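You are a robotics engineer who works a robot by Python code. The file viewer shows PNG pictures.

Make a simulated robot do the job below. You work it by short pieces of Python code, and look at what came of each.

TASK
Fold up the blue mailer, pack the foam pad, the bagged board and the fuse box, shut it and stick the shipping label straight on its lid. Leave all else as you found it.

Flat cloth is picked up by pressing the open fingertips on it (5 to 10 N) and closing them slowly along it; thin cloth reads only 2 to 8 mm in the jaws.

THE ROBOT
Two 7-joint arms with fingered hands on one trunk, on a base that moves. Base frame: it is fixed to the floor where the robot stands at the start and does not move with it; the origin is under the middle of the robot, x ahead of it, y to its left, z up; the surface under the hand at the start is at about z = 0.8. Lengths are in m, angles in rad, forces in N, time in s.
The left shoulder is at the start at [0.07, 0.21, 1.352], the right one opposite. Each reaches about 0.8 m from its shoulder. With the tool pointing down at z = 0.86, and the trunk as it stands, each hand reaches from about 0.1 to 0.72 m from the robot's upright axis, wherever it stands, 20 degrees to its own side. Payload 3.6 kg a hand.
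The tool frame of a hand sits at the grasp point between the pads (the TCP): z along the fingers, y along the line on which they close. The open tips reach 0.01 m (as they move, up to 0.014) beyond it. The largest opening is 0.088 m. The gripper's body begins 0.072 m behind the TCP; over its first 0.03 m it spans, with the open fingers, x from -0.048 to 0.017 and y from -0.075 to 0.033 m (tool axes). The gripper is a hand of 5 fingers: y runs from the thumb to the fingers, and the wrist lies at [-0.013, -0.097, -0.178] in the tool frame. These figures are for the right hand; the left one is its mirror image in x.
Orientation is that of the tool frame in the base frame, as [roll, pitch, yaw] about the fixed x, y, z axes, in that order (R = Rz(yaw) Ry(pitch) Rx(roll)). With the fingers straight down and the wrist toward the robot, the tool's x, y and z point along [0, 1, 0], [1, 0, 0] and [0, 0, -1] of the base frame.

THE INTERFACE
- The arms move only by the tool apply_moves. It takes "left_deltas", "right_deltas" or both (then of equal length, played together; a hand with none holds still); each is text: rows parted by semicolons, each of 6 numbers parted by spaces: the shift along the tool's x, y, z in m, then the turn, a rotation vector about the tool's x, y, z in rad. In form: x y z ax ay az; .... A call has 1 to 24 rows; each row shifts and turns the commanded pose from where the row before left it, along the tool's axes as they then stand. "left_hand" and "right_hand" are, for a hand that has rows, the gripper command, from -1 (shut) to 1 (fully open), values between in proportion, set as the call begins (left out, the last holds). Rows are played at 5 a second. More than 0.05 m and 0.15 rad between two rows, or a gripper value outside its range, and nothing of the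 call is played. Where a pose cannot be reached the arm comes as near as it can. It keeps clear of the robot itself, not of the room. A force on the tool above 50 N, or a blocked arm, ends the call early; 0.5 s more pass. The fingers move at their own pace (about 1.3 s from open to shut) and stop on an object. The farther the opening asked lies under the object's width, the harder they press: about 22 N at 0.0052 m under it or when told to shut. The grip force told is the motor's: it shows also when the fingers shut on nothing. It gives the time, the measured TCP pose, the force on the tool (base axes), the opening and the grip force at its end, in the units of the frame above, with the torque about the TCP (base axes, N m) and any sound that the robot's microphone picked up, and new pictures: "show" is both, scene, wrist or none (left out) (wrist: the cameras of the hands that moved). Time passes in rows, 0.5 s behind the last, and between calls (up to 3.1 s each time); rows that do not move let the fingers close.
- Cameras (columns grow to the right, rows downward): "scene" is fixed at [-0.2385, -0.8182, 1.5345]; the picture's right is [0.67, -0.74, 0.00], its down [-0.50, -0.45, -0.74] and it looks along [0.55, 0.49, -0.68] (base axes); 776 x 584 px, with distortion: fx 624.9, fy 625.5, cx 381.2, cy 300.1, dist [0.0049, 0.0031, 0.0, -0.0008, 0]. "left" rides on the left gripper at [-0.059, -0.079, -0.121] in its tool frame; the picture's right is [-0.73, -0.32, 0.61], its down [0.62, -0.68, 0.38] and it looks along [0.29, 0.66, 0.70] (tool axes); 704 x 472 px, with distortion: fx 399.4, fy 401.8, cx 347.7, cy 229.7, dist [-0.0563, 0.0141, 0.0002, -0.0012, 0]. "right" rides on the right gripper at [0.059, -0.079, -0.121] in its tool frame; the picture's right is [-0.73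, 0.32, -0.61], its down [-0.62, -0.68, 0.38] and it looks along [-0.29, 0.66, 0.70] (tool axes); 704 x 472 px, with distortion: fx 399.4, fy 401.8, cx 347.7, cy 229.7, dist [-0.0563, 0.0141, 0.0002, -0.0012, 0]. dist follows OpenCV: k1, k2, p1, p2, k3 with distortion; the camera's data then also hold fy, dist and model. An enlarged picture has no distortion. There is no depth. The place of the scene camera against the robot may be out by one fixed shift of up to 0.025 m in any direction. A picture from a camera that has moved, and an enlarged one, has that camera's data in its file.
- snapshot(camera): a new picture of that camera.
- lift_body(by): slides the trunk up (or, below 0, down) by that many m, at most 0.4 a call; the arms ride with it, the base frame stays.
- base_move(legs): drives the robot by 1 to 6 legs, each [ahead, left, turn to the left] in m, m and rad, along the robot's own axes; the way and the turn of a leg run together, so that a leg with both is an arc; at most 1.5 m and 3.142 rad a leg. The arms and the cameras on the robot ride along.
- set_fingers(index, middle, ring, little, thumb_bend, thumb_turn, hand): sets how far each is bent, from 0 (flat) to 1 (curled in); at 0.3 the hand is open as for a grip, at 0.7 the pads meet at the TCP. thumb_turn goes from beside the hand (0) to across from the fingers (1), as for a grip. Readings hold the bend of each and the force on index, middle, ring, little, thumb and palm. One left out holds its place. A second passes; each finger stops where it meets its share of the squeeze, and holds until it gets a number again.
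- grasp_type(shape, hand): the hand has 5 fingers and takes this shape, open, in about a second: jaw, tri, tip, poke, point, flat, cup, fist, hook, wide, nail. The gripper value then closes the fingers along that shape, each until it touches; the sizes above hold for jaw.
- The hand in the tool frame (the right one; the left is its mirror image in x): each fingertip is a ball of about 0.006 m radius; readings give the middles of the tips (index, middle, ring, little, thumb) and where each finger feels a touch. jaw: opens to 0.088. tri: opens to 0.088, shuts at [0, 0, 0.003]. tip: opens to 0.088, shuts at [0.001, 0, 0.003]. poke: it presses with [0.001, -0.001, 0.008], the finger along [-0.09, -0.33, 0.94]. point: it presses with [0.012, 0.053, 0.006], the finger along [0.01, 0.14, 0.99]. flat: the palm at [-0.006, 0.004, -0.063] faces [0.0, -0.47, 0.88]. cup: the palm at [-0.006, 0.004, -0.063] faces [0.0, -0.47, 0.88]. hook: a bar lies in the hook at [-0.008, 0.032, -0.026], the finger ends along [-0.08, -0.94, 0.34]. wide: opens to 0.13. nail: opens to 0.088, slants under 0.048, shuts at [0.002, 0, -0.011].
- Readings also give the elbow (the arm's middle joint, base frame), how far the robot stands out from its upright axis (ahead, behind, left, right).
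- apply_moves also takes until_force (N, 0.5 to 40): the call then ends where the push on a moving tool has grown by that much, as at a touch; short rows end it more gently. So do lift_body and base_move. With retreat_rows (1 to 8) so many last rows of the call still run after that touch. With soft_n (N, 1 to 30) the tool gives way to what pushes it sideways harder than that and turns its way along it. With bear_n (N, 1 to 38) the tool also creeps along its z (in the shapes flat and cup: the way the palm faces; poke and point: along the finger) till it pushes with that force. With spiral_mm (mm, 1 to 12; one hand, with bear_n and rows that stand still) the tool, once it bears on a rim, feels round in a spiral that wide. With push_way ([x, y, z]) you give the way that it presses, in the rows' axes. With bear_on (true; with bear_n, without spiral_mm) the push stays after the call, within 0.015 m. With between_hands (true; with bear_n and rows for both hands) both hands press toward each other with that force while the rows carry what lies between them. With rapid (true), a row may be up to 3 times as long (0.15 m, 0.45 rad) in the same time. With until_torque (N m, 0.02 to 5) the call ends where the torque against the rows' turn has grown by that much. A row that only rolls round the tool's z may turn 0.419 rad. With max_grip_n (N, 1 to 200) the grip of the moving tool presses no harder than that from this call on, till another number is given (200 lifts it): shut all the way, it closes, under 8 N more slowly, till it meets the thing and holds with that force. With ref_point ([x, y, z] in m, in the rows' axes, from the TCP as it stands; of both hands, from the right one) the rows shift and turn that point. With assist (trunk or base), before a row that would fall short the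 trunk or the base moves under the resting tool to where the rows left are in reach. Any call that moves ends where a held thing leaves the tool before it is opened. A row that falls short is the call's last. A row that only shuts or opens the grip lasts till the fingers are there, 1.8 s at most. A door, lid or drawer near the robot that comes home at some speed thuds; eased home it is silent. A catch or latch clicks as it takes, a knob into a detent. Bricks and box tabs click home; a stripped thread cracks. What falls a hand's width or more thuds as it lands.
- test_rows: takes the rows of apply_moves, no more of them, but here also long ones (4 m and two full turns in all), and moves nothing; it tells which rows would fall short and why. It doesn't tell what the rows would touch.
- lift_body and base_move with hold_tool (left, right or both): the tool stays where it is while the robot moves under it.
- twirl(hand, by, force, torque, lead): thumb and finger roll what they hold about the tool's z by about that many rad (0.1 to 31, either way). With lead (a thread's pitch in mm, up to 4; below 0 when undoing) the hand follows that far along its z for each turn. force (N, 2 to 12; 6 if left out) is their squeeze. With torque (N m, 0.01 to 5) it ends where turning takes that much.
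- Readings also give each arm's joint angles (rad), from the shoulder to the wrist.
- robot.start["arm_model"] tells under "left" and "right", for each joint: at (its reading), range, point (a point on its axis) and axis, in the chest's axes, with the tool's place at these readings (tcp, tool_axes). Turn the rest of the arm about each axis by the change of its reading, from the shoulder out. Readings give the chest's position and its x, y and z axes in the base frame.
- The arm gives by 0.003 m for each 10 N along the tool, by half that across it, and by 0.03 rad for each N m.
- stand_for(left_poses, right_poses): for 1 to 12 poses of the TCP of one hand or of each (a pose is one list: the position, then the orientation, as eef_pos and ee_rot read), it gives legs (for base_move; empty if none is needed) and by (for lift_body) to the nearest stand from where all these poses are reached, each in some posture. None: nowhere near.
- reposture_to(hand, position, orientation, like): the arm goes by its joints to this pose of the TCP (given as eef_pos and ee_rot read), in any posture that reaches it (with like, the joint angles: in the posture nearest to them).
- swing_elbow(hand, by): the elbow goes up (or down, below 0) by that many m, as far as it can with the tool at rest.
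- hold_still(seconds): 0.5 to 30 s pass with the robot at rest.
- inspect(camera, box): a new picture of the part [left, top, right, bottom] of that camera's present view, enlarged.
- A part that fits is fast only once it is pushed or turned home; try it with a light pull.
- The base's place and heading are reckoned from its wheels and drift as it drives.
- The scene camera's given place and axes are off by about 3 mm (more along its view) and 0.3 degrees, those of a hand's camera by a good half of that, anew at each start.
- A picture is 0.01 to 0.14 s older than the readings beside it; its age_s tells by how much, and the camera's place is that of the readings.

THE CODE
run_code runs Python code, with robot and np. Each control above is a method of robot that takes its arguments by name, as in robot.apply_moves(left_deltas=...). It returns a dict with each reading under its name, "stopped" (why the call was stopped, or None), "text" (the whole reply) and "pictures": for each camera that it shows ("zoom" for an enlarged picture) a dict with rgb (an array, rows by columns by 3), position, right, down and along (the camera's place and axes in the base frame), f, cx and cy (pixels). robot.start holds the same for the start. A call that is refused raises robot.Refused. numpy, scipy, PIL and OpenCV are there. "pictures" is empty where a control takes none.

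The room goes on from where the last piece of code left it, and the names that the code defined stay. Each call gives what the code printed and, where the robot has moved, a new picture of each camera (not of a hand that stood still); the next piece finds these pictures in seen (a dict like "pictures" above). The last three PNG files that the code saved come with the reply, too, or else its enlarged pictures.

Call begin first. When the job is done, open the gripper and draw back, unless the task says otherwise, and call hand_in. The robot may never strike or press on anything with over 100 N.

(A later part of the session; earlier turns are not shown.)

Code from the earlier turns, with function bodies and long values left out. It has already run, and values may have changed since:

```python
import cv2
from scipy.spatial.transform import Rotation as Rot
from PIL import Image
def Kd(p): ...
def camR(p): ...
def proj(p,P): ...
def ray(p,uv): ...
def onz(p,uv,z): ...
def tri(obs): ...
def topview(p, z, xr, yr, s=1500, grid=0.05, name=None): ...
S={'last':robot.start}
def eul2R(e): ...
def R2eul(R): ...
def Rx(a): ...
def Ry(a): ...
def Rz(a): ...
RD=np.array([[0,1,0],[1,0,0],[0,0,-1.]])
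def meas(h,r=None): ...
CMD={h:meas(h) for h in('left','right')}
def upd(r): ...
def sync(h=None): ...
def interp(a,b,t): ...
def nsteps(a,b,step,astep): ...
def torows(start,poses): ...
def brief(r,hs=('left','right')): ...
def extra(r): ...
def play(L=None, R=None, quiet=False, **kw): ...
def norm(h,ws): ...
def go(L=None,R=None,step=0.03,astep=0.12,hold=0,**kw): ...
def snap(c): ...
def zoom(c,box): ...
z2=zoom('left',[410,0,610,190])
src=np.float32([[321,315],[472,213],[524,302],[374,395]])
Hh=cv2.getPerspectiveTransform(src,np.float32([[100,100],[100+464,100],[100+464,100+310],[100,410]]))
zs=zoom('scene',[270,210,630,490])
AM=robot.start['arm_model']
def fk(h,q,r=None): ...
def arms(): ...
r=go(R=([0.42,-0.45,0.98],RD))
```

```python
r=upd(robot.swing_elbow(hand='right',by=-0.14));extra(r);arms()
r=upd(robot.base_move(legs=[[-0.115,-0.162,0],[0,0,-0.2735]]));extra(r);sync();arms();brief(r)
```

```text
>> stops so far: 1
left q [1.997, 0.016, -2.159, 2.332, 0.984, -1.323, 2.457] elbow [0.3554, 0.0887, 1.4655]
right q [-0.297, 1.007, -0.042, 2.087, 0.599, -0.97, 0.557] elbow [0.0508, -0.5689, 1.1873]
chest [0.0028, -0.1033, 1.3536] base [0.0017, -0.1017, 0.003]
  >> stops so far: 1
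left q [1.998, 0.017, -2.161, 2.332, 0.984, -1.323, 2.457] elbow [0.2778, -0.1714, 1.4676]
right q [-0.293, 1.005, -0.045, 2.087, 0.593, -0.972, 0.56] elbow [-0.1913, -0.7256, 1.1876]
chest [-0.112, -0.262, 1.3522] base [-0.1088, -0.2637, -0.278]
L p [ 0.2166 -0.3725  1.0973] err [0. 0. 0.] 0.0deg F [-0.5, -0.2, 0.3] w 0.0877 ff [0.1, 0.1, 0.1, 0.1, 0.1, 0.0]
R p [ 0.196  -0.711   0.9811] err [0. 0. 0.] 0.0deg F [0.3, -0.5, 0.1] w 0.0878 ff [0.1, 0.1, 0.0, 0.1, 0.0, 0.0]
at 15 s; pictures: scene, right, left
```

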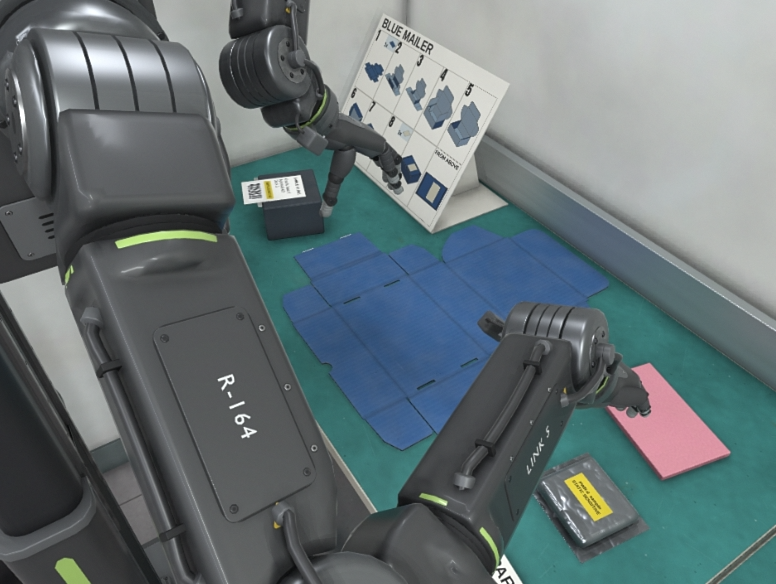

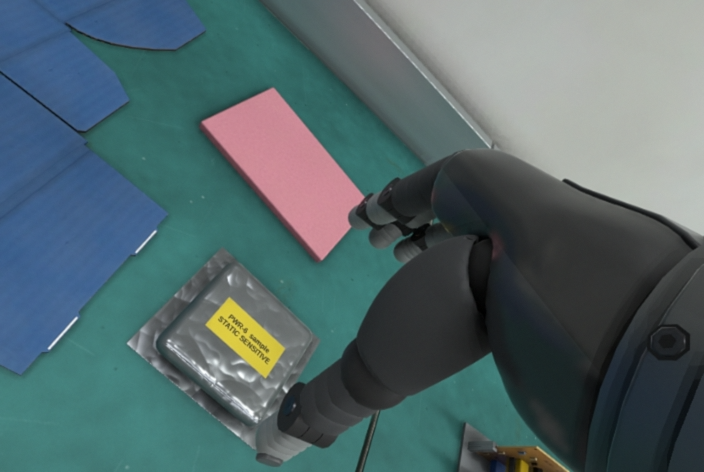

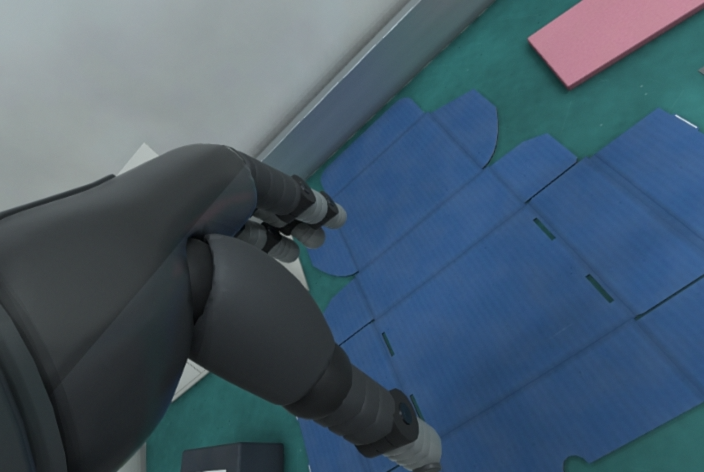

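```python
WO=np.array([0.303,-0.380,0.8]);WR=Rz(-15.5)
def w2b(p,R): return WO+WR@np.array(p,float), WR@R
def meas(h,r=None):
    r=r or S['last']
    return WR.T@(np.array(r[h+'_eef_pos'],float)-WO),WR.T@eul2R(r[h+'_ee_rot'])
def force(h,r=None):
    r=r or S['last'];return WR.T@np.array(r[h+'_wrist_force'])
SCOFF=np.array([-0.024,-0.012,0.0])
def toW(p,scene=False):
    q=dict(p)
    q['position']=WR.T@(np.array(p['position'])+(SCOFF if scene else 0)-WO)
    for k in('right','down','along'): q[k]=WR.T@np.array(p[k])
    return q
def snap(c): return toW(robot.snapshot(camera=c)['pictures'][c],c=='scene')
def zoom(c,box): return toW(robot.inspect(camera=c,box=[int(b) for b in box])['pictures']['zoom'],c=='scene')
def brief(r,hs=('left','right')):
    for h in hs:
        p,R=meas(h,r)
        e=p-CMD[h][0];ea=np.degrees(Rot.from_matrix(CMD[h][1].T@R).magnitude())
        print(h[0].upper(),'p',p,'err',np.round(e*1000,1),'%.1fdeg'%ea,'F',np.round(force(h,r),1),'w',r[h+'_grip_width'],'ff',r[h+'_finger forces'])
def extra(r):
    keys=('time_s','left_','right_','trunk travel','robot x','stands out','chest ','at ','stops so far','left joints allow','right joints allow')
    t=[l for l in r['text'].split('\n') if l.strip() and not l.startswith(keys)]
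    if t: print('  >>',' | '.join(t))
def arms():
    r=S['last']
    for h in('left','right'): print(h,'q',r[h+'_joint angles'],'elbowW',WR.T@(np.array(r[h+'_elbow'])-WO))
    print('chestW',WR.T@(np.array(r['chest position'])-WO),'base',r['robot x, y, heading'])
def repost(h,p,R,like=None):
    pb,Rb=w2b(p,R);kw={}
    if like is not None: kw['like']=[float(x) for x in like]
    r=upd(robot.reposture_to(hand=h,position=[float(x) for x in pb],orientation=[float(x) for x in R2eul(Rb)],**kw));extra(r)
    CMD[h]=(np.array(p,float),R);brief(r,[h]);return r
sync();print(CMD)
pr=snap('right');pl=snap('left')
topview(pl,0.003,(-0.2,0.4),(-0.35,0.35),s=1500,name='topl.png');
qr=np.array(S['last']['right_joint angles'])
print([ (AM['left']['axis'][i],AM['right']['axis'][i]) for i in range(2)])
for sg in([1]*7,):
    print(fk('left',qr*np.array(sg))[0], WR.T@(fk('left',qr*np.array(sg))[0]-WO), WR.T@fk('left',qr)[1])
```

```text
{'left': (array([-0.0853, -0.0159,  0.2973]), array([[ 0.0063,  1.    ,  0.0016],
       [ 1.    , -0.0063, -0.001 ],
       [-0.001 ,  0.0016, -1.    ]])), 'right': (array([-0.0147, -0.3476,  0.1811]), array([[ 0.0063,  1.    , -0.0026],
       [ 1.    , -0.0063,  0.    ],
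       [ 0.    , -0.0026, -1.    ]]))}
[([0.0, -1.0, 0.0017], [0.0, -1.0, 0.0017]), ([-0.4248, 0.0016, 0.9053], [-1.0, 0.0, -0.0073])]
[ 0.383  -0.0354  0.9809] [-0.015   0.3535  0.1809] [[ 0.0012  1.     -0.0005]
 [ 1.     -0.0012 -0.0006]
 [-0.0007 -0.0005 -1.    ]]
at 15 s; pictures: topl.png
```

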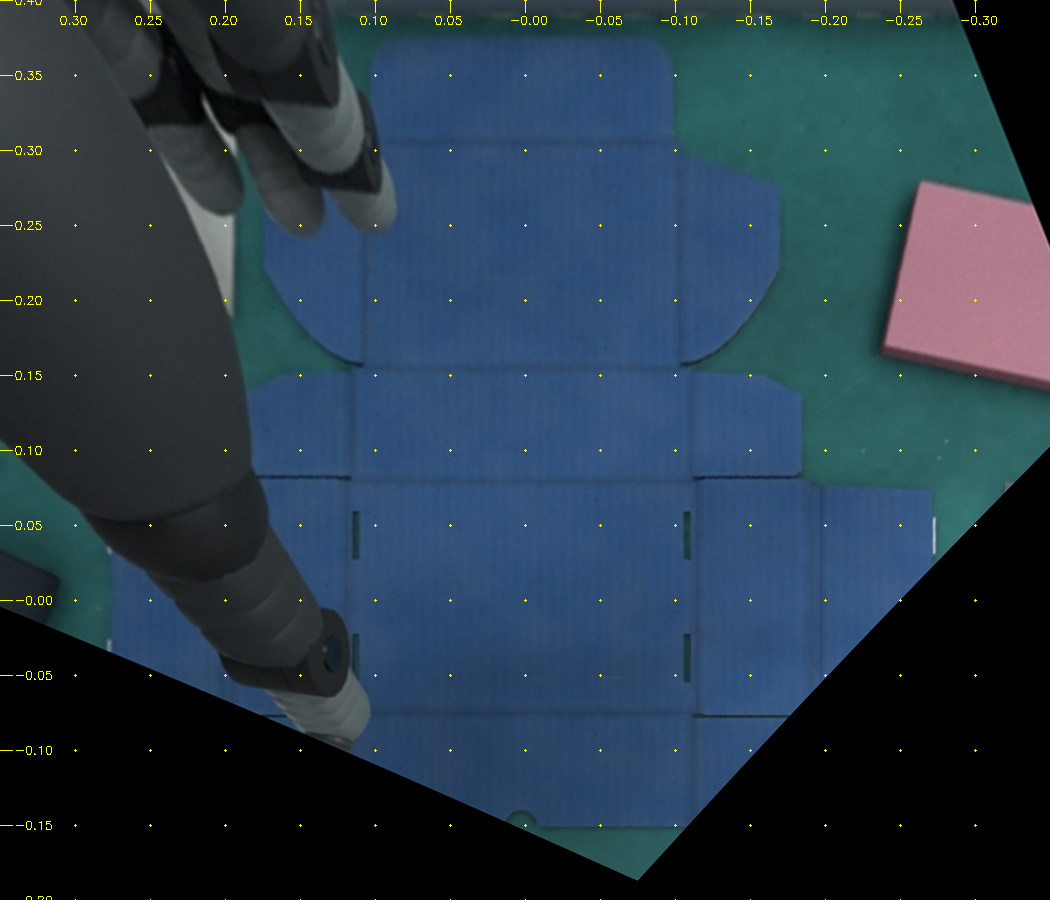

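```python
r=repost('left',[-0.04,0.14,0.24],RD,like=[0.0,0.9,-0.4,2.1,0.6,-0.9,0.6]);arms()
r=go(R=([-0.12,-0.50,0.24],Ry(15)@RD));arms()
pr=snap('right')
topview(pr,0.0,(-0.25,0.4),(-0.85,-0.15),s=1400,name='topr.png');
```

```text
L p [-0.0392  0.1406  0.2398] err [ 0.8  0.6 -0.2] 0.3deg F [-1.   0.7 -0.2] w 0.0877 ff [0.1, 0.0, 0.0, 0.0, 0.1, 0.0]
left q [1.337, 0.901, -1.904, 2.409, 0.421, -1.403, 1.728] elbowW [-0.1569  0.4352  0.4989]
right q [-0.293, 1.005, -0.045, 2.084, 0.595, -0.967, 0.559] elbowW [-0.3839 -0.4627  0.3866]
chestW [-0.4305  0.0011  0.555 ] base [-0.1089, -0.2638, -0.278]
R p [-0.1196 -0.5005  0.2407] err [ 0.4 -0.5  0.7] 0.4deg F [ 0.8 -1.2  0.1] w 0.0878 ff [0.1, 0.1, 0.0, 0.0, 0.1, 0.0]
left q [1.342, 0.901, -1.902, 2.412, 0.429, -1.407, 1.726] elbowW [-0.158   0.4351  0.4965]
right q [-0.869, 1.019, 0.81, 1.969, 1.215, -1.196, -0.026] elbowW [-0.4611 -0.4783  0.4474]
chestW [-0.4309  0.0014  0.5511] base [-0.1088, -0.2637, -0.278]
at 20 s; pictures: scene, right, left, topr.png
```

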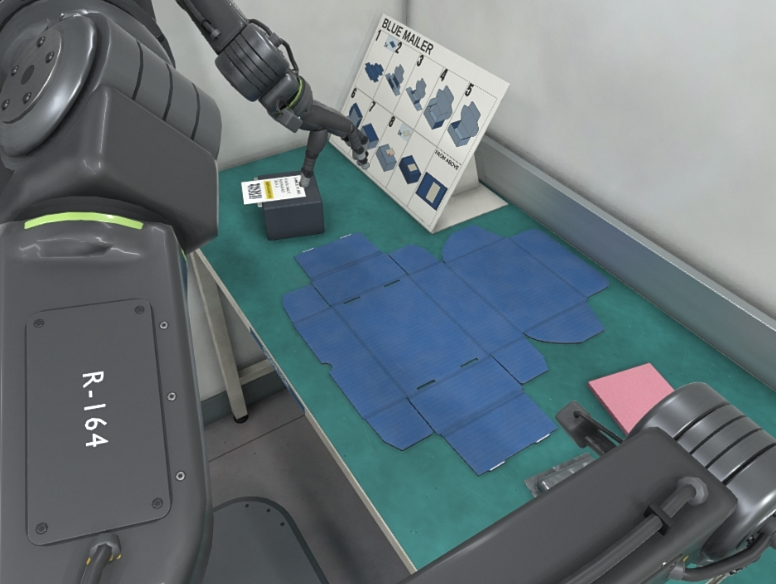

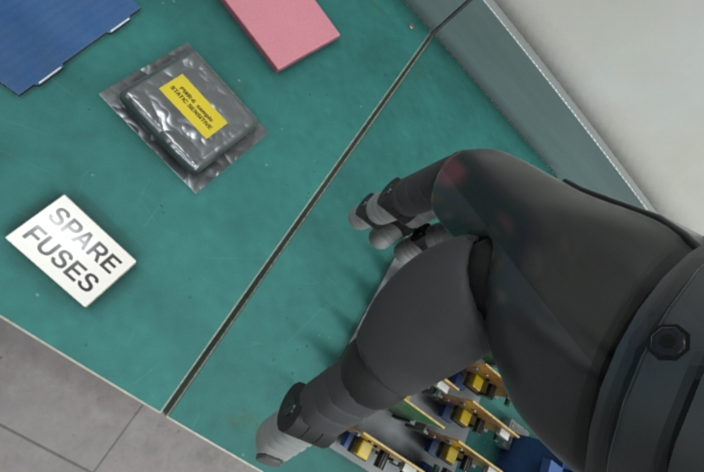

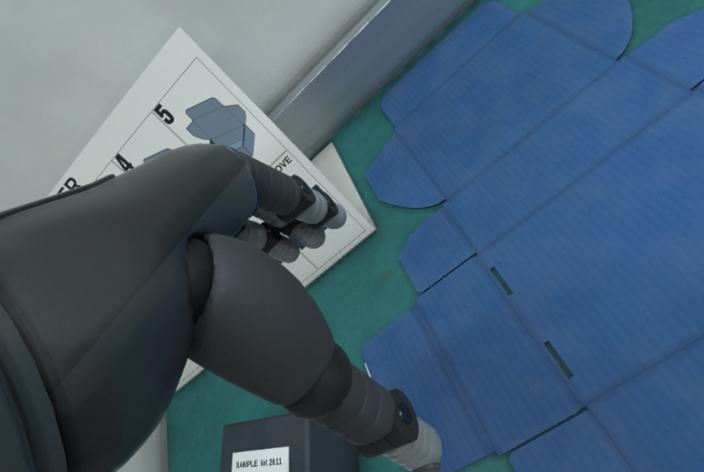

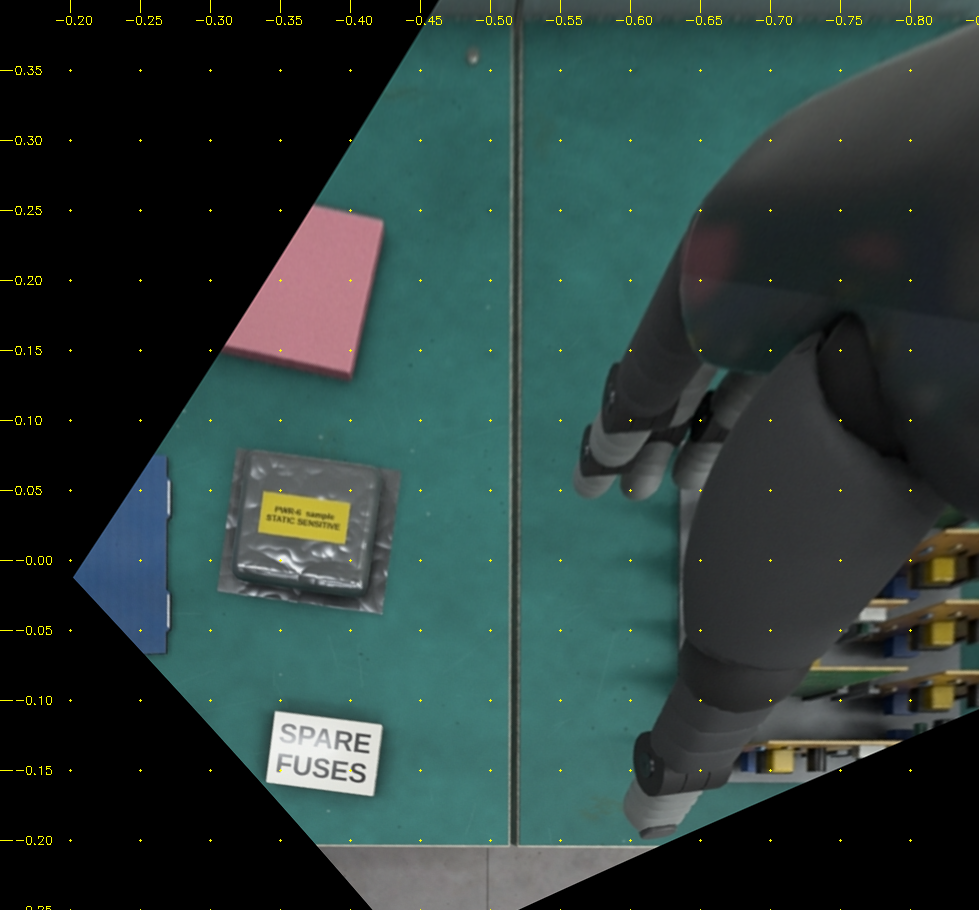

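```python
r=go(L=([0.0,0.10,0.16],RD),R=([0.06,-0.14,0.12],RD));arms()
def shape(h,s):
    r=upd(robot.grasp_type(shape=s,hand=h));extra(r);return r
def tips(h,r=None):
    r=r or S['last'];p,R=meas(h,r);return np.array(r[h+'_fingertips'])@R.T+p
def grip(h,g,n=1,**kw):
    a={h+'_hand':float(g)};a.update(kw)
    return play(**{('L' if h=='left' else 'R'):[CMD[h]]*n},**a)
def fing(h,**kw):
    r=upd(robot.set_fingers(hand=h,**kw));extra(r);return r
ims=[]
for s in['jaw','nail','wide','point','poke','flat','hook','tip']:
    r=shape('right',s);print(s,r['right_bend'],r['right_fingertips'],r['right_grip_width'])
    p=snap('left');c=proj(p,[meas('right')[0]+[-0.03,0,0.04]])[0]
    x0=int(np.clip(c[0]-130,0,704-260));y0=int(np.clip(c[1]-110,0,472-220))
    im=cv2.resize(np.ascontiguousarray(p['rgb'][y0:y0+220,x0:x0+260]),None,fx=1.5,fy=1.5);cv2.putText(im,s,(5,20),0,0.7,(255,255,0),2);ims.append(im)
Image.fromarray(np.vstack([np.hstack(ims[:4]),np.hstack(ims[4:])])).save('sh.png')
```

```text
L p [0.0016 0.0997 0.1599] err [ 1.6 -0.3 -0.1] 0.3deg F [ 0.4 -0.6 -0.7] w 0.0877 ff [0.0, 0.1, 0.0, 0.1, 0.0, 0.1]
R p [ 0.0582 -0.1409  0.1203] err [-1.8 -0.9  0.3] 0.2deg F [ 0.4  0.2 -0.1] w 0.0878 ff [0.0, 0.0, 0.1, 0.0, 0.0, 0.0]
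left q [1.236, 0.656, -1.969, 2.068, 0.335, -1.279, 1.806] elbowW [-0.1224  0.3801  0.4563]
right q [0.215, 0.431, -0.609, 1.815, 0.08, -1.218, 0.695] elbowW [-0.2822 -0.3207  0.2779]
chestW [-0.4308  0.0026  0.5527] base [-0.1088, -0.2637, -0.278]
jaw [0.3, 0.3, 0.3, 0.3, 0.3, 0.97] [[0.0045, 0.0492, 0.0015], [-0.0086, 0.0495, 0.0024], [-0.0235, 0.0503, -0.0002], [-0.0357, 0.0479, -0.0157], [0.0, -0.0501, 0.001]] 0.0878
nail [0.3, 0.92, 0.92, 0.92, 0.33, 0.97] [[0.0005, 0.0497, 0.0021], [-0.0066, -0.0029, -0.0378], [-0.0217, -0.0055, -0.0425], [-0.0316, -0.007, -0.047], [0.0, -0.0501, 0.001]] 0.0874
wide [0.13, 0.2, 0.21, 0.18, 0.0, 1.0] [[0.0047, 0.0691, -0.0112], [-0.0084, 0.0651, -0.0079], [-0.0238, 0.0625, -0.0096], [-0.0387, 0.056, -0.0226], [-0.0004, -0.0705, -0.0123]] 0.1277
point [0.27, 0.96, 0.96, 0.95, 0.97, 0.56] [[0.011, 0.0554, -0.0015], [-0.0079, -0.0072, -0.0427], [-0.0216, -0.0091, -0.0472], [-0.0307, -0.0085, -0.0497], [0.0162, 0.0263, -0.0236]] 0.0
poke [0.66, 0.91, 0.91, 0.92, 1.0, 0.93] [[0.0021, 0.0048, 0.0044], [-0.0068, -0.0024, -0.0366], [-0.0203, -0.0068, -0.0396], [-0.0326, -0.0078, -0.0458], [0.0091, 0.0012, -0.032]] 0.0
flat [0.02, 0.06, 0.07, 0.18, 0.35, 0.24] [[0.0091, 0.0796, -0.0177], [-0.0092, 0.084, -0.0097], [-0.0284, 0.0749, -0.0134], [-0.0458, 0.0554, -0.0217], [0.0371, 0.0451, -0.0384]] 0.0805
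hook [0.56, 0.48, 0.55, 0.63, 0.34, 0.13] [[0.0068, 0.0304, -0.0133], [-0.0088, 0.0355, -0.0064], [-0.0246, 0.0278, -0.012], [-0.04, 0.0212, -0.0239], [0.0413, 0.0414, -0.0363]] 0.0399
tip [0.33, 0.9, 0.93, 0.93, 0.33, 0.89] [[-0.0003, 0.0468, 0.0021], [-0.0076, -0.0017, -0.0364], [-0.0209, -0.0046, -0.044], [-0.0323, -0.0071, -0.0477], [0.0057, -0.046, 0.0031]] 0.0781
at 32 s; pictures: scene, right, left, sh.png
```

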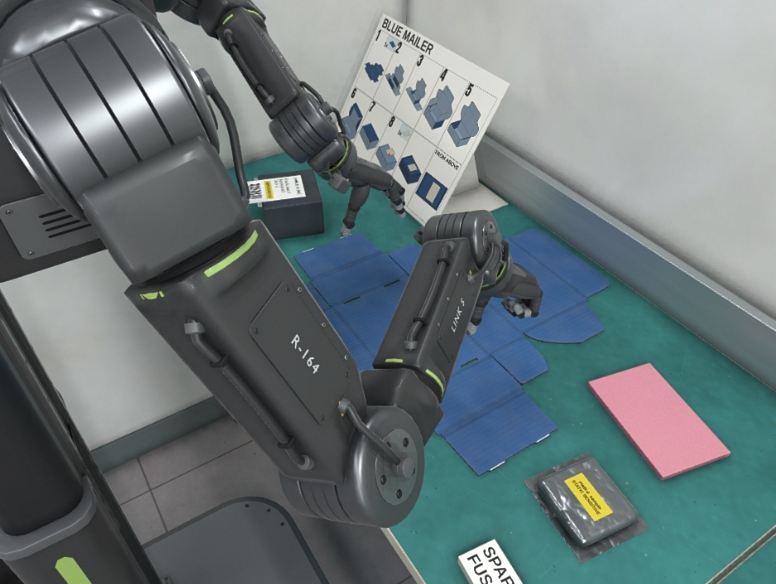

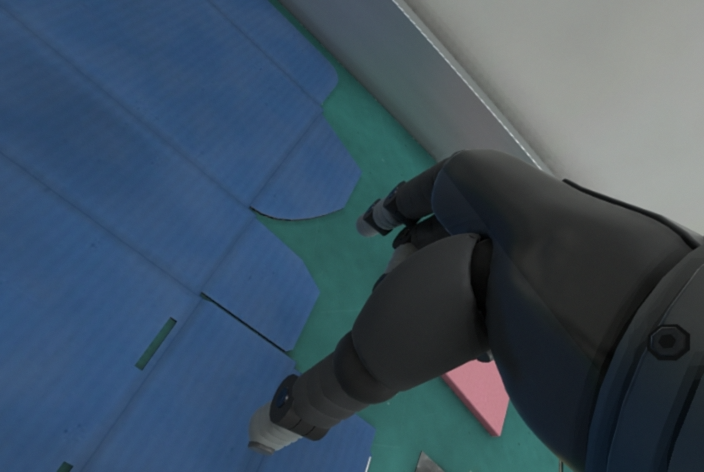

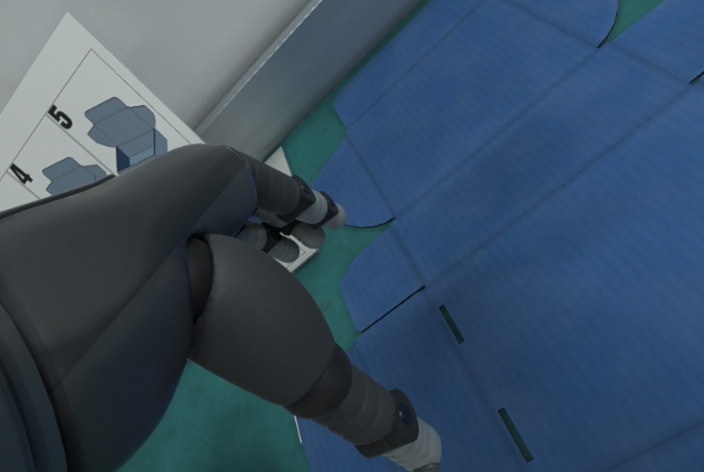

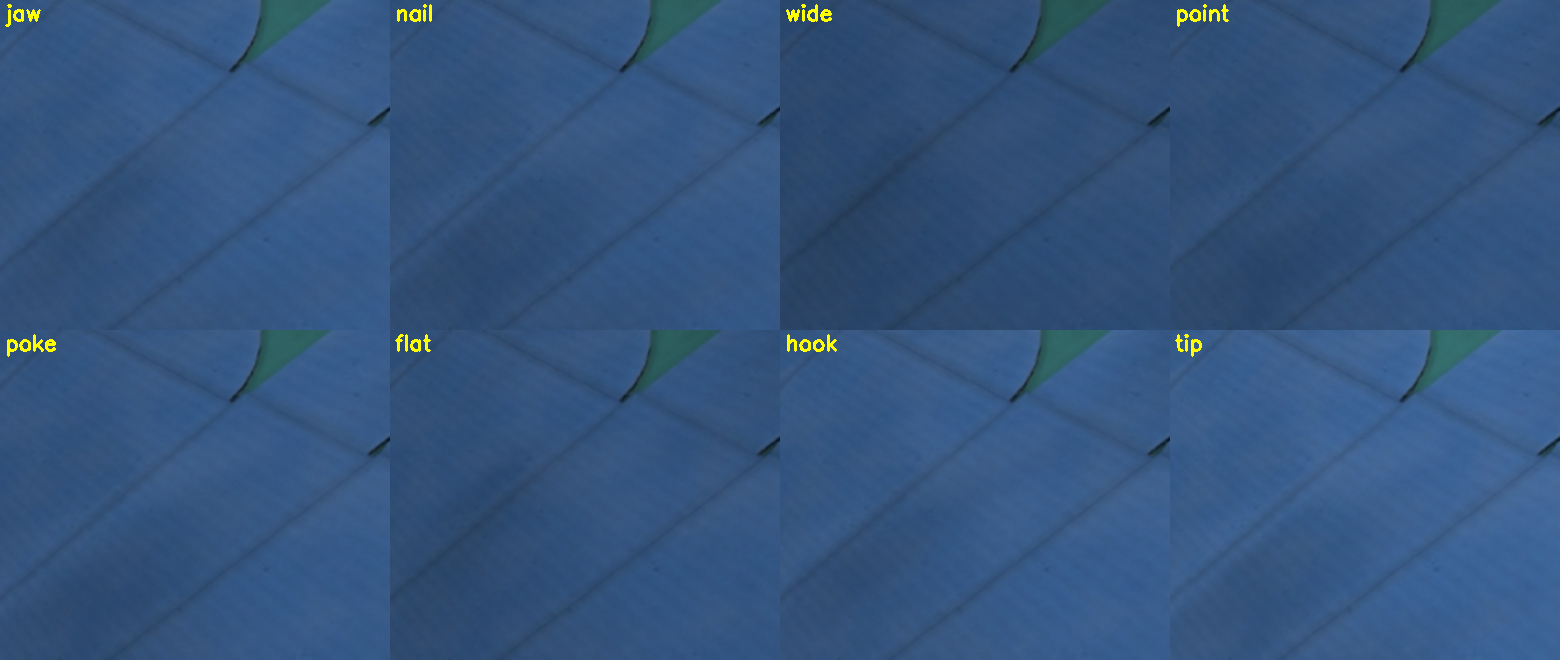

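```python
r=go(L=([0.0,0.10,0.13],Rz(-75)@Ry(-25)@RD),R=([0.06,-0.10,0.08],RD));arms()
ims=[]
for s in['jaw','nail','wide','point','poke','flat','hook','nailshut']:
    if s=='nailshut':
        shape('right','nail');r=grip('right',-0.4,6);print(r['right_fingertips'],r['right_bend'])
    else: r=shape('right',s)
    p=snap('left');c=proj(p,[meas('right')[0]+[-0.02,0,0.05]])[0]
    p=zoom('left',[max(0,c[0]-150),max(0,c[1]-110),min(704,c[0]+150),min(472,c[1]+110)])
    im=cv2.resize(np.ascontiguousarray(p['rgb']),(470,315));cv2.putText(im,s,(5,20),0,0.7,(255,255,0),2);ims.append(im)
Image.fromarray(np.vstack([np.hstack(ims[:3]),np.hstack(ims[3:6]),np.hstack(ims[6:]+[ims[0]*0])])).save('sh.png')
```

```text
L p [0.0011 0.0988 0.1304] err [ 1.1 -1.2  0.4] 0.4deg F [ 0.   0.2 -0.2] w 0.0877 ff [0.1, 0.1, 0.1, 0.1, 0.0, 0.0]
R p [ 0.0581 -0.1019  0.0809] err [-1.9 -1.9  0.9] 0.3deg F [-0.4  0.3 -0.3] w 0.0823 ff [0.0, 0.0, 0.0, 0.0, 0.0, 0.0]
left q [0.848, 0.901, -1.59, 1.644, -0.539, 0.353, 1.367] elbowW [-0.2029  0.4341  0.4122]
right q [0.218, 0.318, -0.668, 1.665, -0.035, -1.138, 0.74] elbowW [-0.2777 -0.2851  0.266 ]
chestW [-0.4314  0.0047  0.5511] base [-0.1088, -0.2637, -0.278]
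R p [ 0.0581 -0.1019  0.0809] err [-1.9 -1.9  0.9] 0.3deg F [0.8 0.7 0. ] w 0.0268 ff [0.0, 0.1, 0.0, 0.0, 0.0, 0.0]
[[0.0022, 0.0194, -0.0114], [-0.0082, -0.0032, -0.0388], [-0.0207, -0.0059, -0.0469], [-0.03, -0.0073, -0.0524], [0.0015, -0.0197, -0.0111]] [0.69, 0.93, 0.95, 0.96, 0.5, 1.0]
at 50 s; pictures: scene, right, left, sh.png
```

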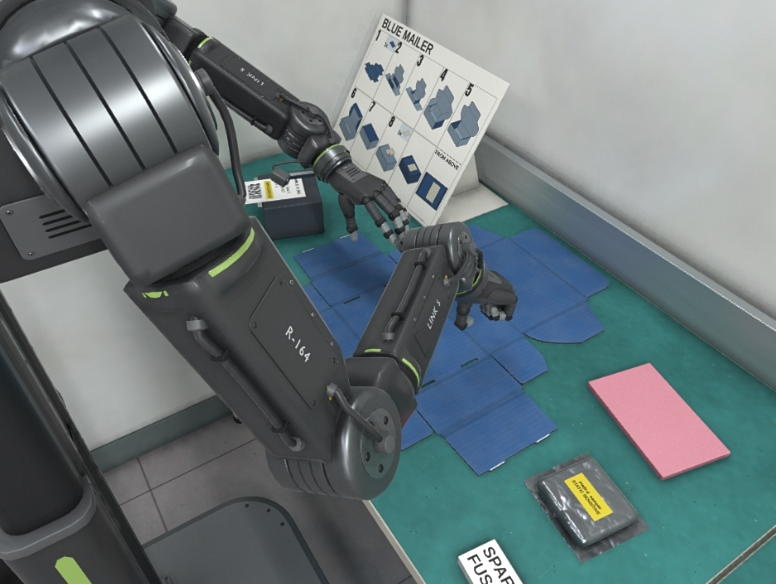

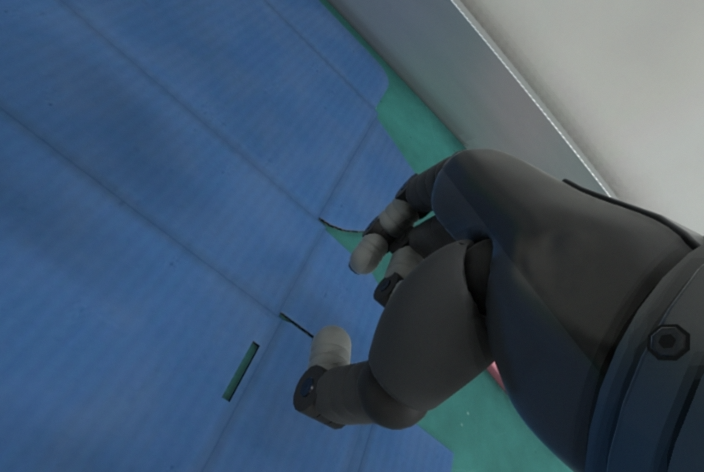

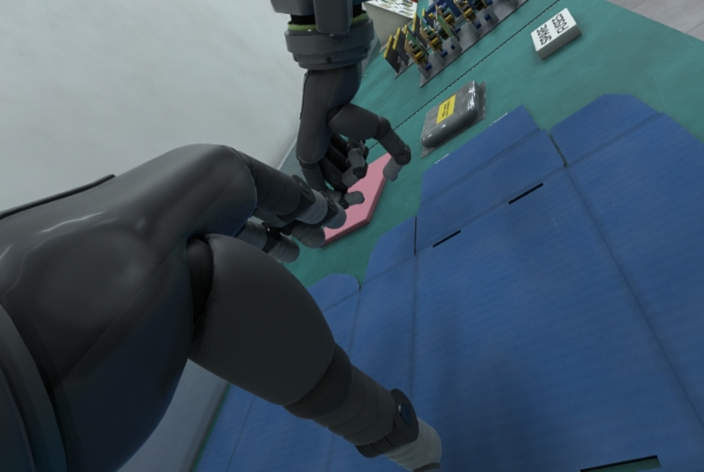

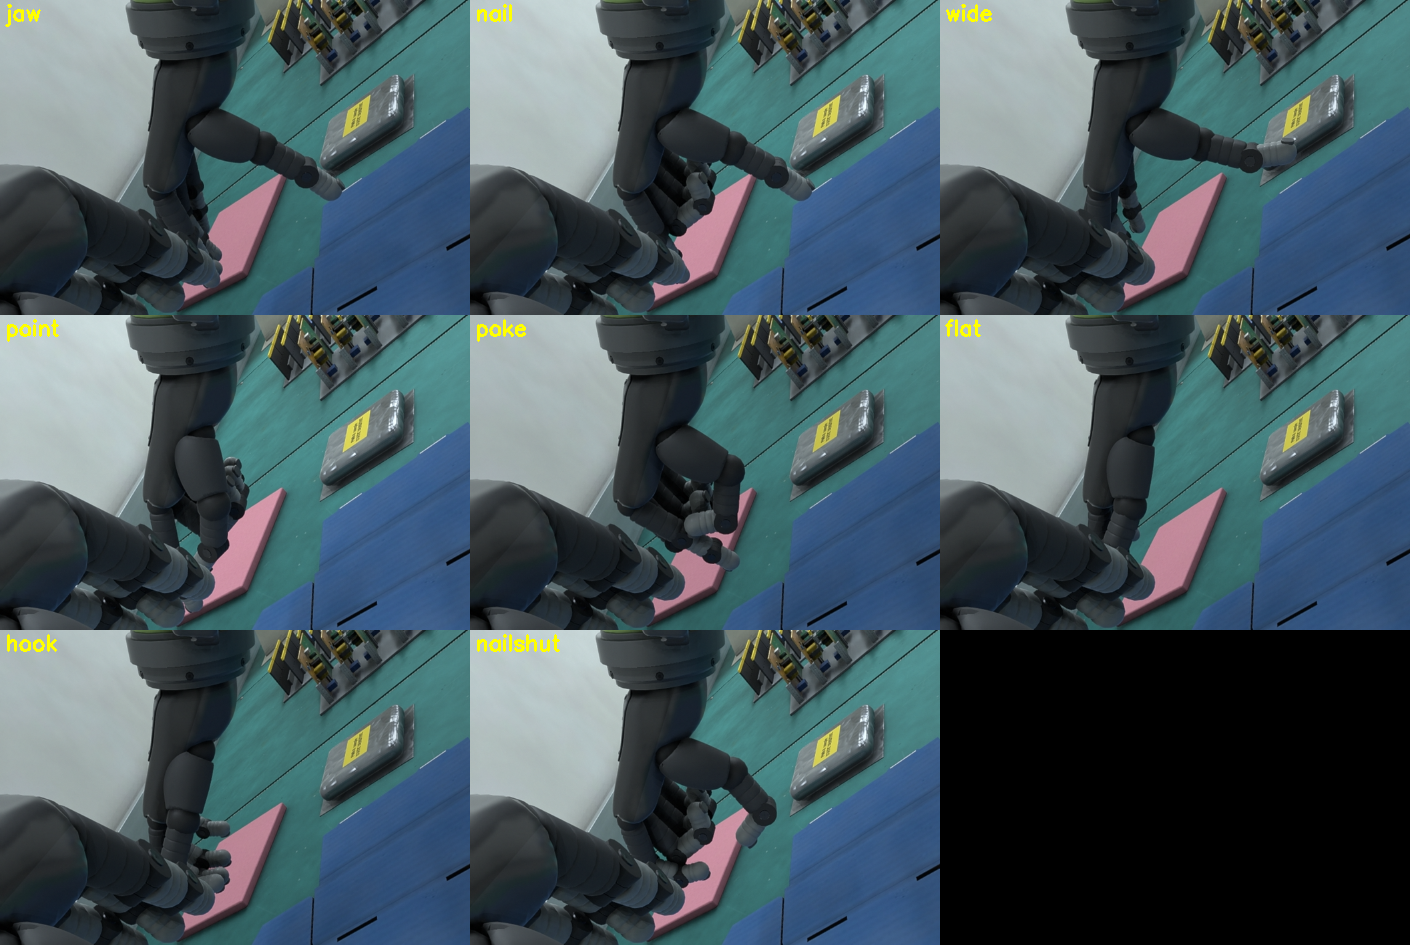

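```python
def remapP(p,P,H,W):
    uv=proj(p,P).astype(np.float32)
    return cv2.remap(np.ascontiguousarray(p['rgb']),uv[:,0].reshape(H,W),uv[:,1].reshape(H,W),cv2.INTER_CUBIC)
def planeview(p,o,ex,ey,xr,yr,s=3000,grid=0.02,name=None,gain=1.0):
    o,ex,ey=[np.array(a,float) for a in(o,ex,ey)]
    W=int((xr[1]-xr[0])*s);H=int((yr[1]-yr[0])*s)
    jj,ii=np.meshgrid(np.arange(W),np.arange(H))
    X=xr[0]+jj.ravel()/s;Y=yr[1]-ii.ravel()/s
    im=remapP(p,o+X[:,None]*ex+Y[:,None]*ey,H,W)
    im=np.clip(im*float(gain),0,255).astype(np.uint8)
    if grid:
        xs=np.arange(np.ceil(xr[0]/grid)*grid,xr[1],grid);ys=np.arange(np.ceil(yr[0]/grid)*grid,yr[1],grid)
        for y in ys:
            i=int(round((yr[1]-y)*s));cv2.putText(im,'%d'%round(y*1000),(2,i+4),0,0.4,(255,255,0),1)
            for x in xs: cv2.circle(im,(int(round((x-xr[0])*s)),i),1,(255,255,0),-1)
        for x in xs: cv2.putText(im,'%d'%round(x*1000),(int(round((x-xr[0])*s))-12,12),0,0.4,(255,255,0),1)
    if name: Image.fromarray(im).save(name)
    return im
def level(p,target,half=0.2,size=(900,650),name=None,gain=1.3):
    o=np.array(p['position']);a=np.array(target,float)-o;d=np.linalg.norm(a);a/=d
    rt=np.cross(a,[0,0,1.]);rt/=np.linalg.norm(rt);dn=np.cross(a,rt)
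    W,H=size;f=W/2*d/half
    jj,ii=np.meshgrid(np.arange(W),np.arange(H))
    P=o+a+((jj.ravel()-W/2)/f)[:,None]*rt+((ii.ravel()-H/2)/f)[:,None]*dn
    im=np.clip(remapP(p,P,H,W)*float(gain),0,255).astype(np.uint8)
    if name: Image.fromarray(im).save(name)
    return dict(rgb=im,position=o,right=rt,down=dn,along=a,f=f,cx=W/2,cy=H/2)
def zoomat(c,target,half,p=None):
    p=p or snap(c);H,W=p['rgb'].shape[:2]
    cc=proj(p,[target])[0];d=np.dot(np.array(target)-p['position'],p['along']);hw=p['f']*half/d
    hw=min(max(hw,W/12),W/2);hh=hw*H/W
    x0=np.clip(cc[0]-hw,0,W-2*hw);y0=np.clip(cc[1]-hh,0,H-2*hh)
    return zoom(c,[x0,y0,x0+2*hw,y0+2*hh])
shape('left','fist')
r=go(L=([0.03,0.10,0.07],Rz(-70)@Ry(-35)@RD))
ims=[]
for s in['jaw','wide','point','poke','flat','nailshut']:
    if s=='nailshut':
        shape('right','nail');r=grip('right',-0.3,6)
    else: r=shape('right',s)
    pp=meas('right')[0]
    p=zoomat('left',pp+[-0.02,0,0.05],0.17)
    im=planeview(p,pp,[-1,0,0],[0,0,1],(-0.10,0.10),(-0.02,0.14),s=2600,gain=1.5);cv2.putText(im,s,(35,40),0,0.7,(255,255,0),2);ims.append(im)
Image.fromarray(np.vstack([np.hstack(ims[:3]),np.hstack(ims[3:6])])).save('sh.png')
```

```text
L p [0.0311 0.0991 0.071 ] err [ 1.1 -0.9  1. ] 0.2deg F [ 0.5 -0.3 -0.2] w 0.0 ff [0.0, 0.0, 0.1, 0.0, 0.1, 0.0]
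R p [ 0.0582 -0.102   0.0809] err [-1.8 -2.   0.9] 0.3deg F [-0.4 -0.  -0.4] w 0.0298 ff [0.0, 0.1, 0.0, 0.0, 0.1, 0.0]
at 63 s; pictures: scene, right, left, sh.png
```

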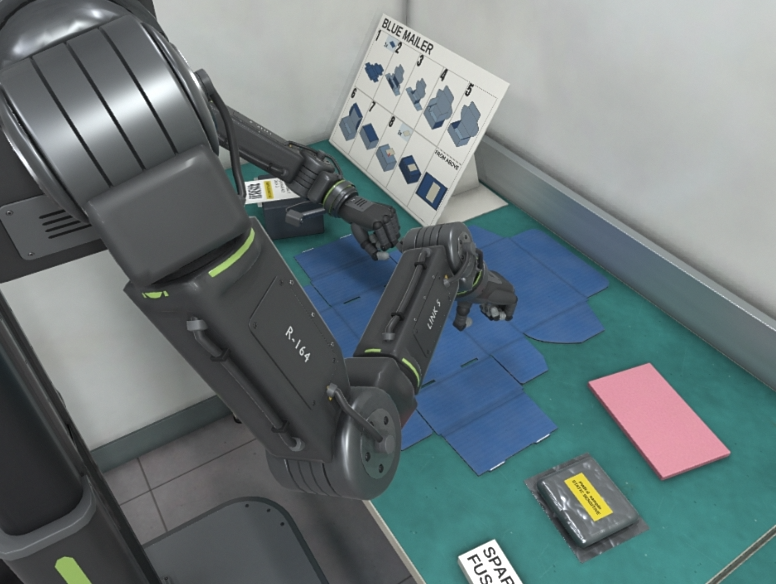

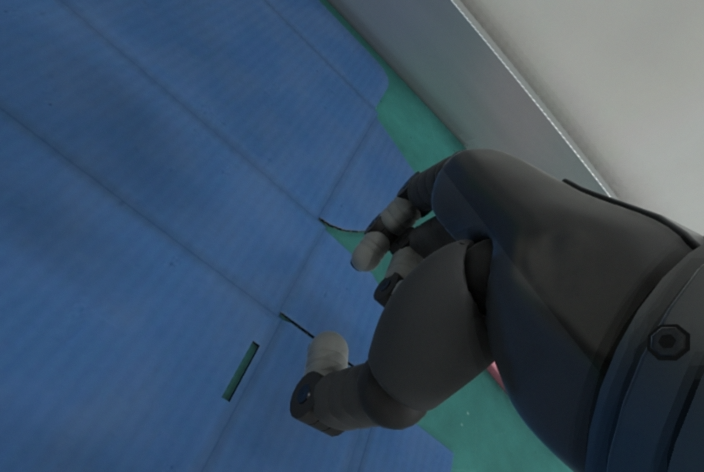

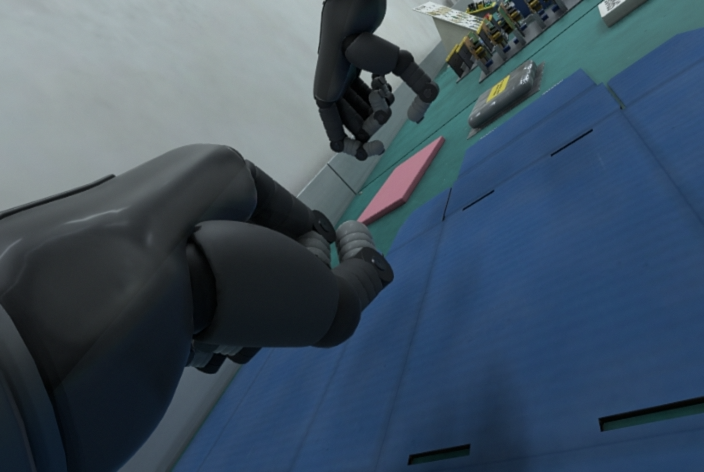

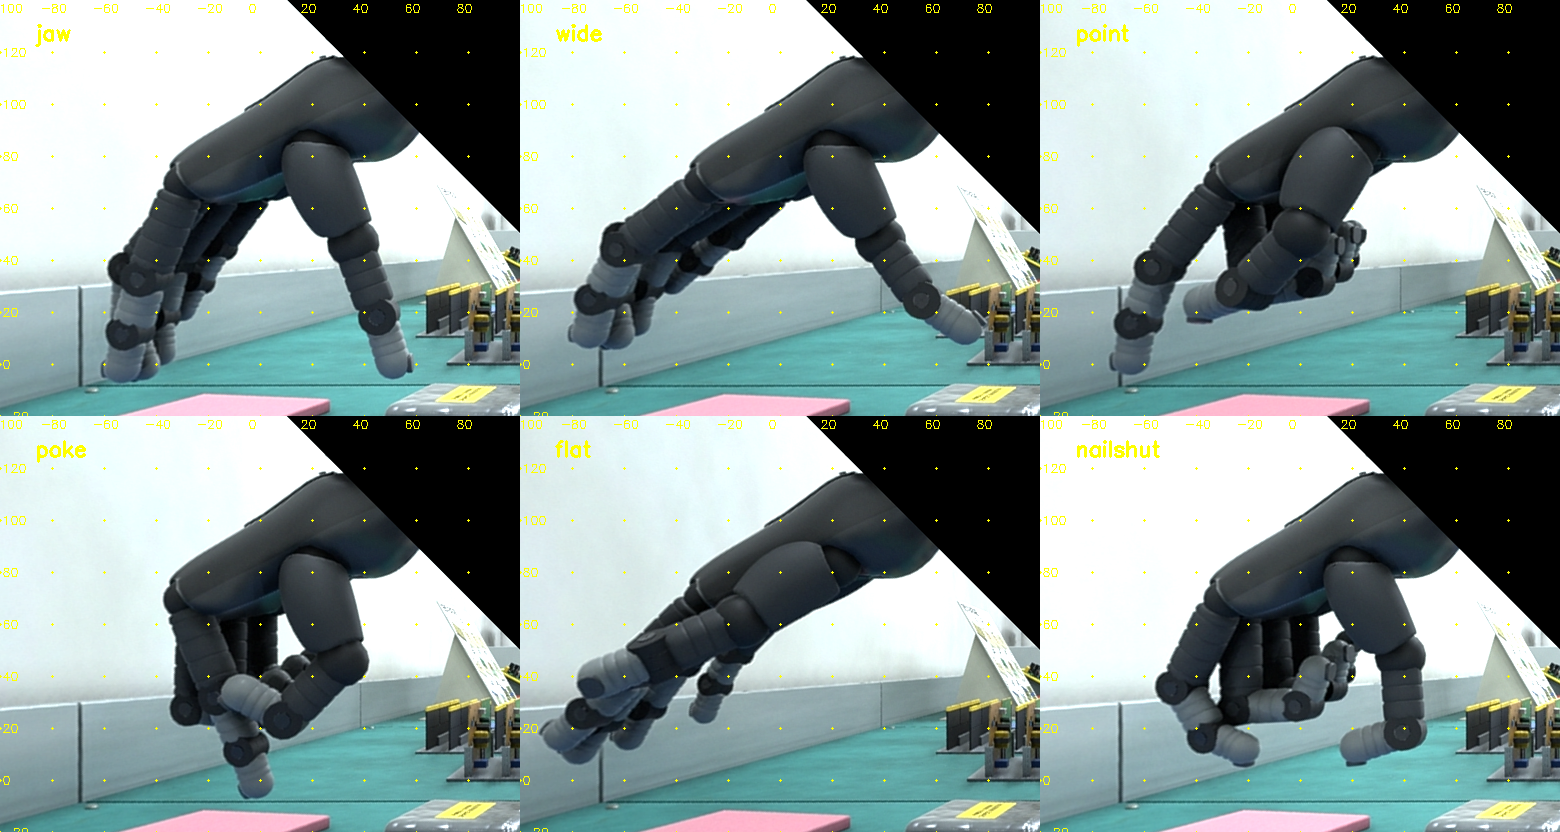

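```python
ims=[]
def side(lbl,xr=(-0.09,0.07),yr=(-0.015,0.075),s=4500):
    pp=meas('right')[0]
    p=zoomat('left',pp+[0.0,0,0.02],0.11)
    im=planeview(p,pp,[-1,0,0],[0,0,1],xr,yr,s=s,gain=1.5,grid=0.01);cv2.putText(im,lbl,(35,40),0,0.7,(0,0,255),2);ims.append(im)
    print(lbl,S['last']['right_bend'],S['last']['right_fingertips'])
r=grip('right',0.0,6,quiet=True);side('0.0')
r=grip('right',-0.6,6,quiet=True);side('-0.6')
r=grip('right',-0.2,6,quiet=True)
r=fing('right',index=0.0,middle=0,ring=0,little=0);side('flat fingers')
r=fing('right',index=1,middle=1,ring=1,little=1);side('curled')
Image.fromarray(np.vstack([np.hstack(ims[:2]),np.hstack(ims[2:4])])).save('sh.png')
```

```text
0.0 [0.57, 0.93, 0.95, 0.96, 0.38, 1.0] [[0.0006, 0.0279, -0.0102], [-0.0081, -0.0031, -0.0402], [-0.0209, -0.0061, -0.0474], [-0.0305, -0.0066, -0.0515], [-0.0007, -0.0286, -0.0109]]
-0.6 [0.72, 0.93, 0.95, 0.96, 0.5, 1.0] [[0.0024, 0.014, -0.0103], [-0.0076, -0.0031, -0.0398], [-0.0201, -0.0062, -0.046], [-0.0305, -0.0066, -0.0515], [0.0019, -0.0152, -0.0114]]
flat fingers [0.33, 0.73, 0.77, 0.79, 0.4, 1.0] [[0.0081, 0.0522, -0.0089], [-0.0084, 0.0127, -0.0144], [-0.0215, 0.0062, -0.0213], [-0.0329, 0.0031, -0.0315], [0.0014, -0.024, -0.0114]]
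curled [0.66, 0.91, 0.93, 0.94, 0.4, 1.0] [[0.0083, 0.0192, -0.0071], [-0.0091, -0.0037, -0.037], [-0.0211, -0.0071, -0.0428], [-0.0302, -0.0072, -0.0488], [0.0014, -0.024, -0.0114]]
at 72 s; pictures: scene, sh.png
```

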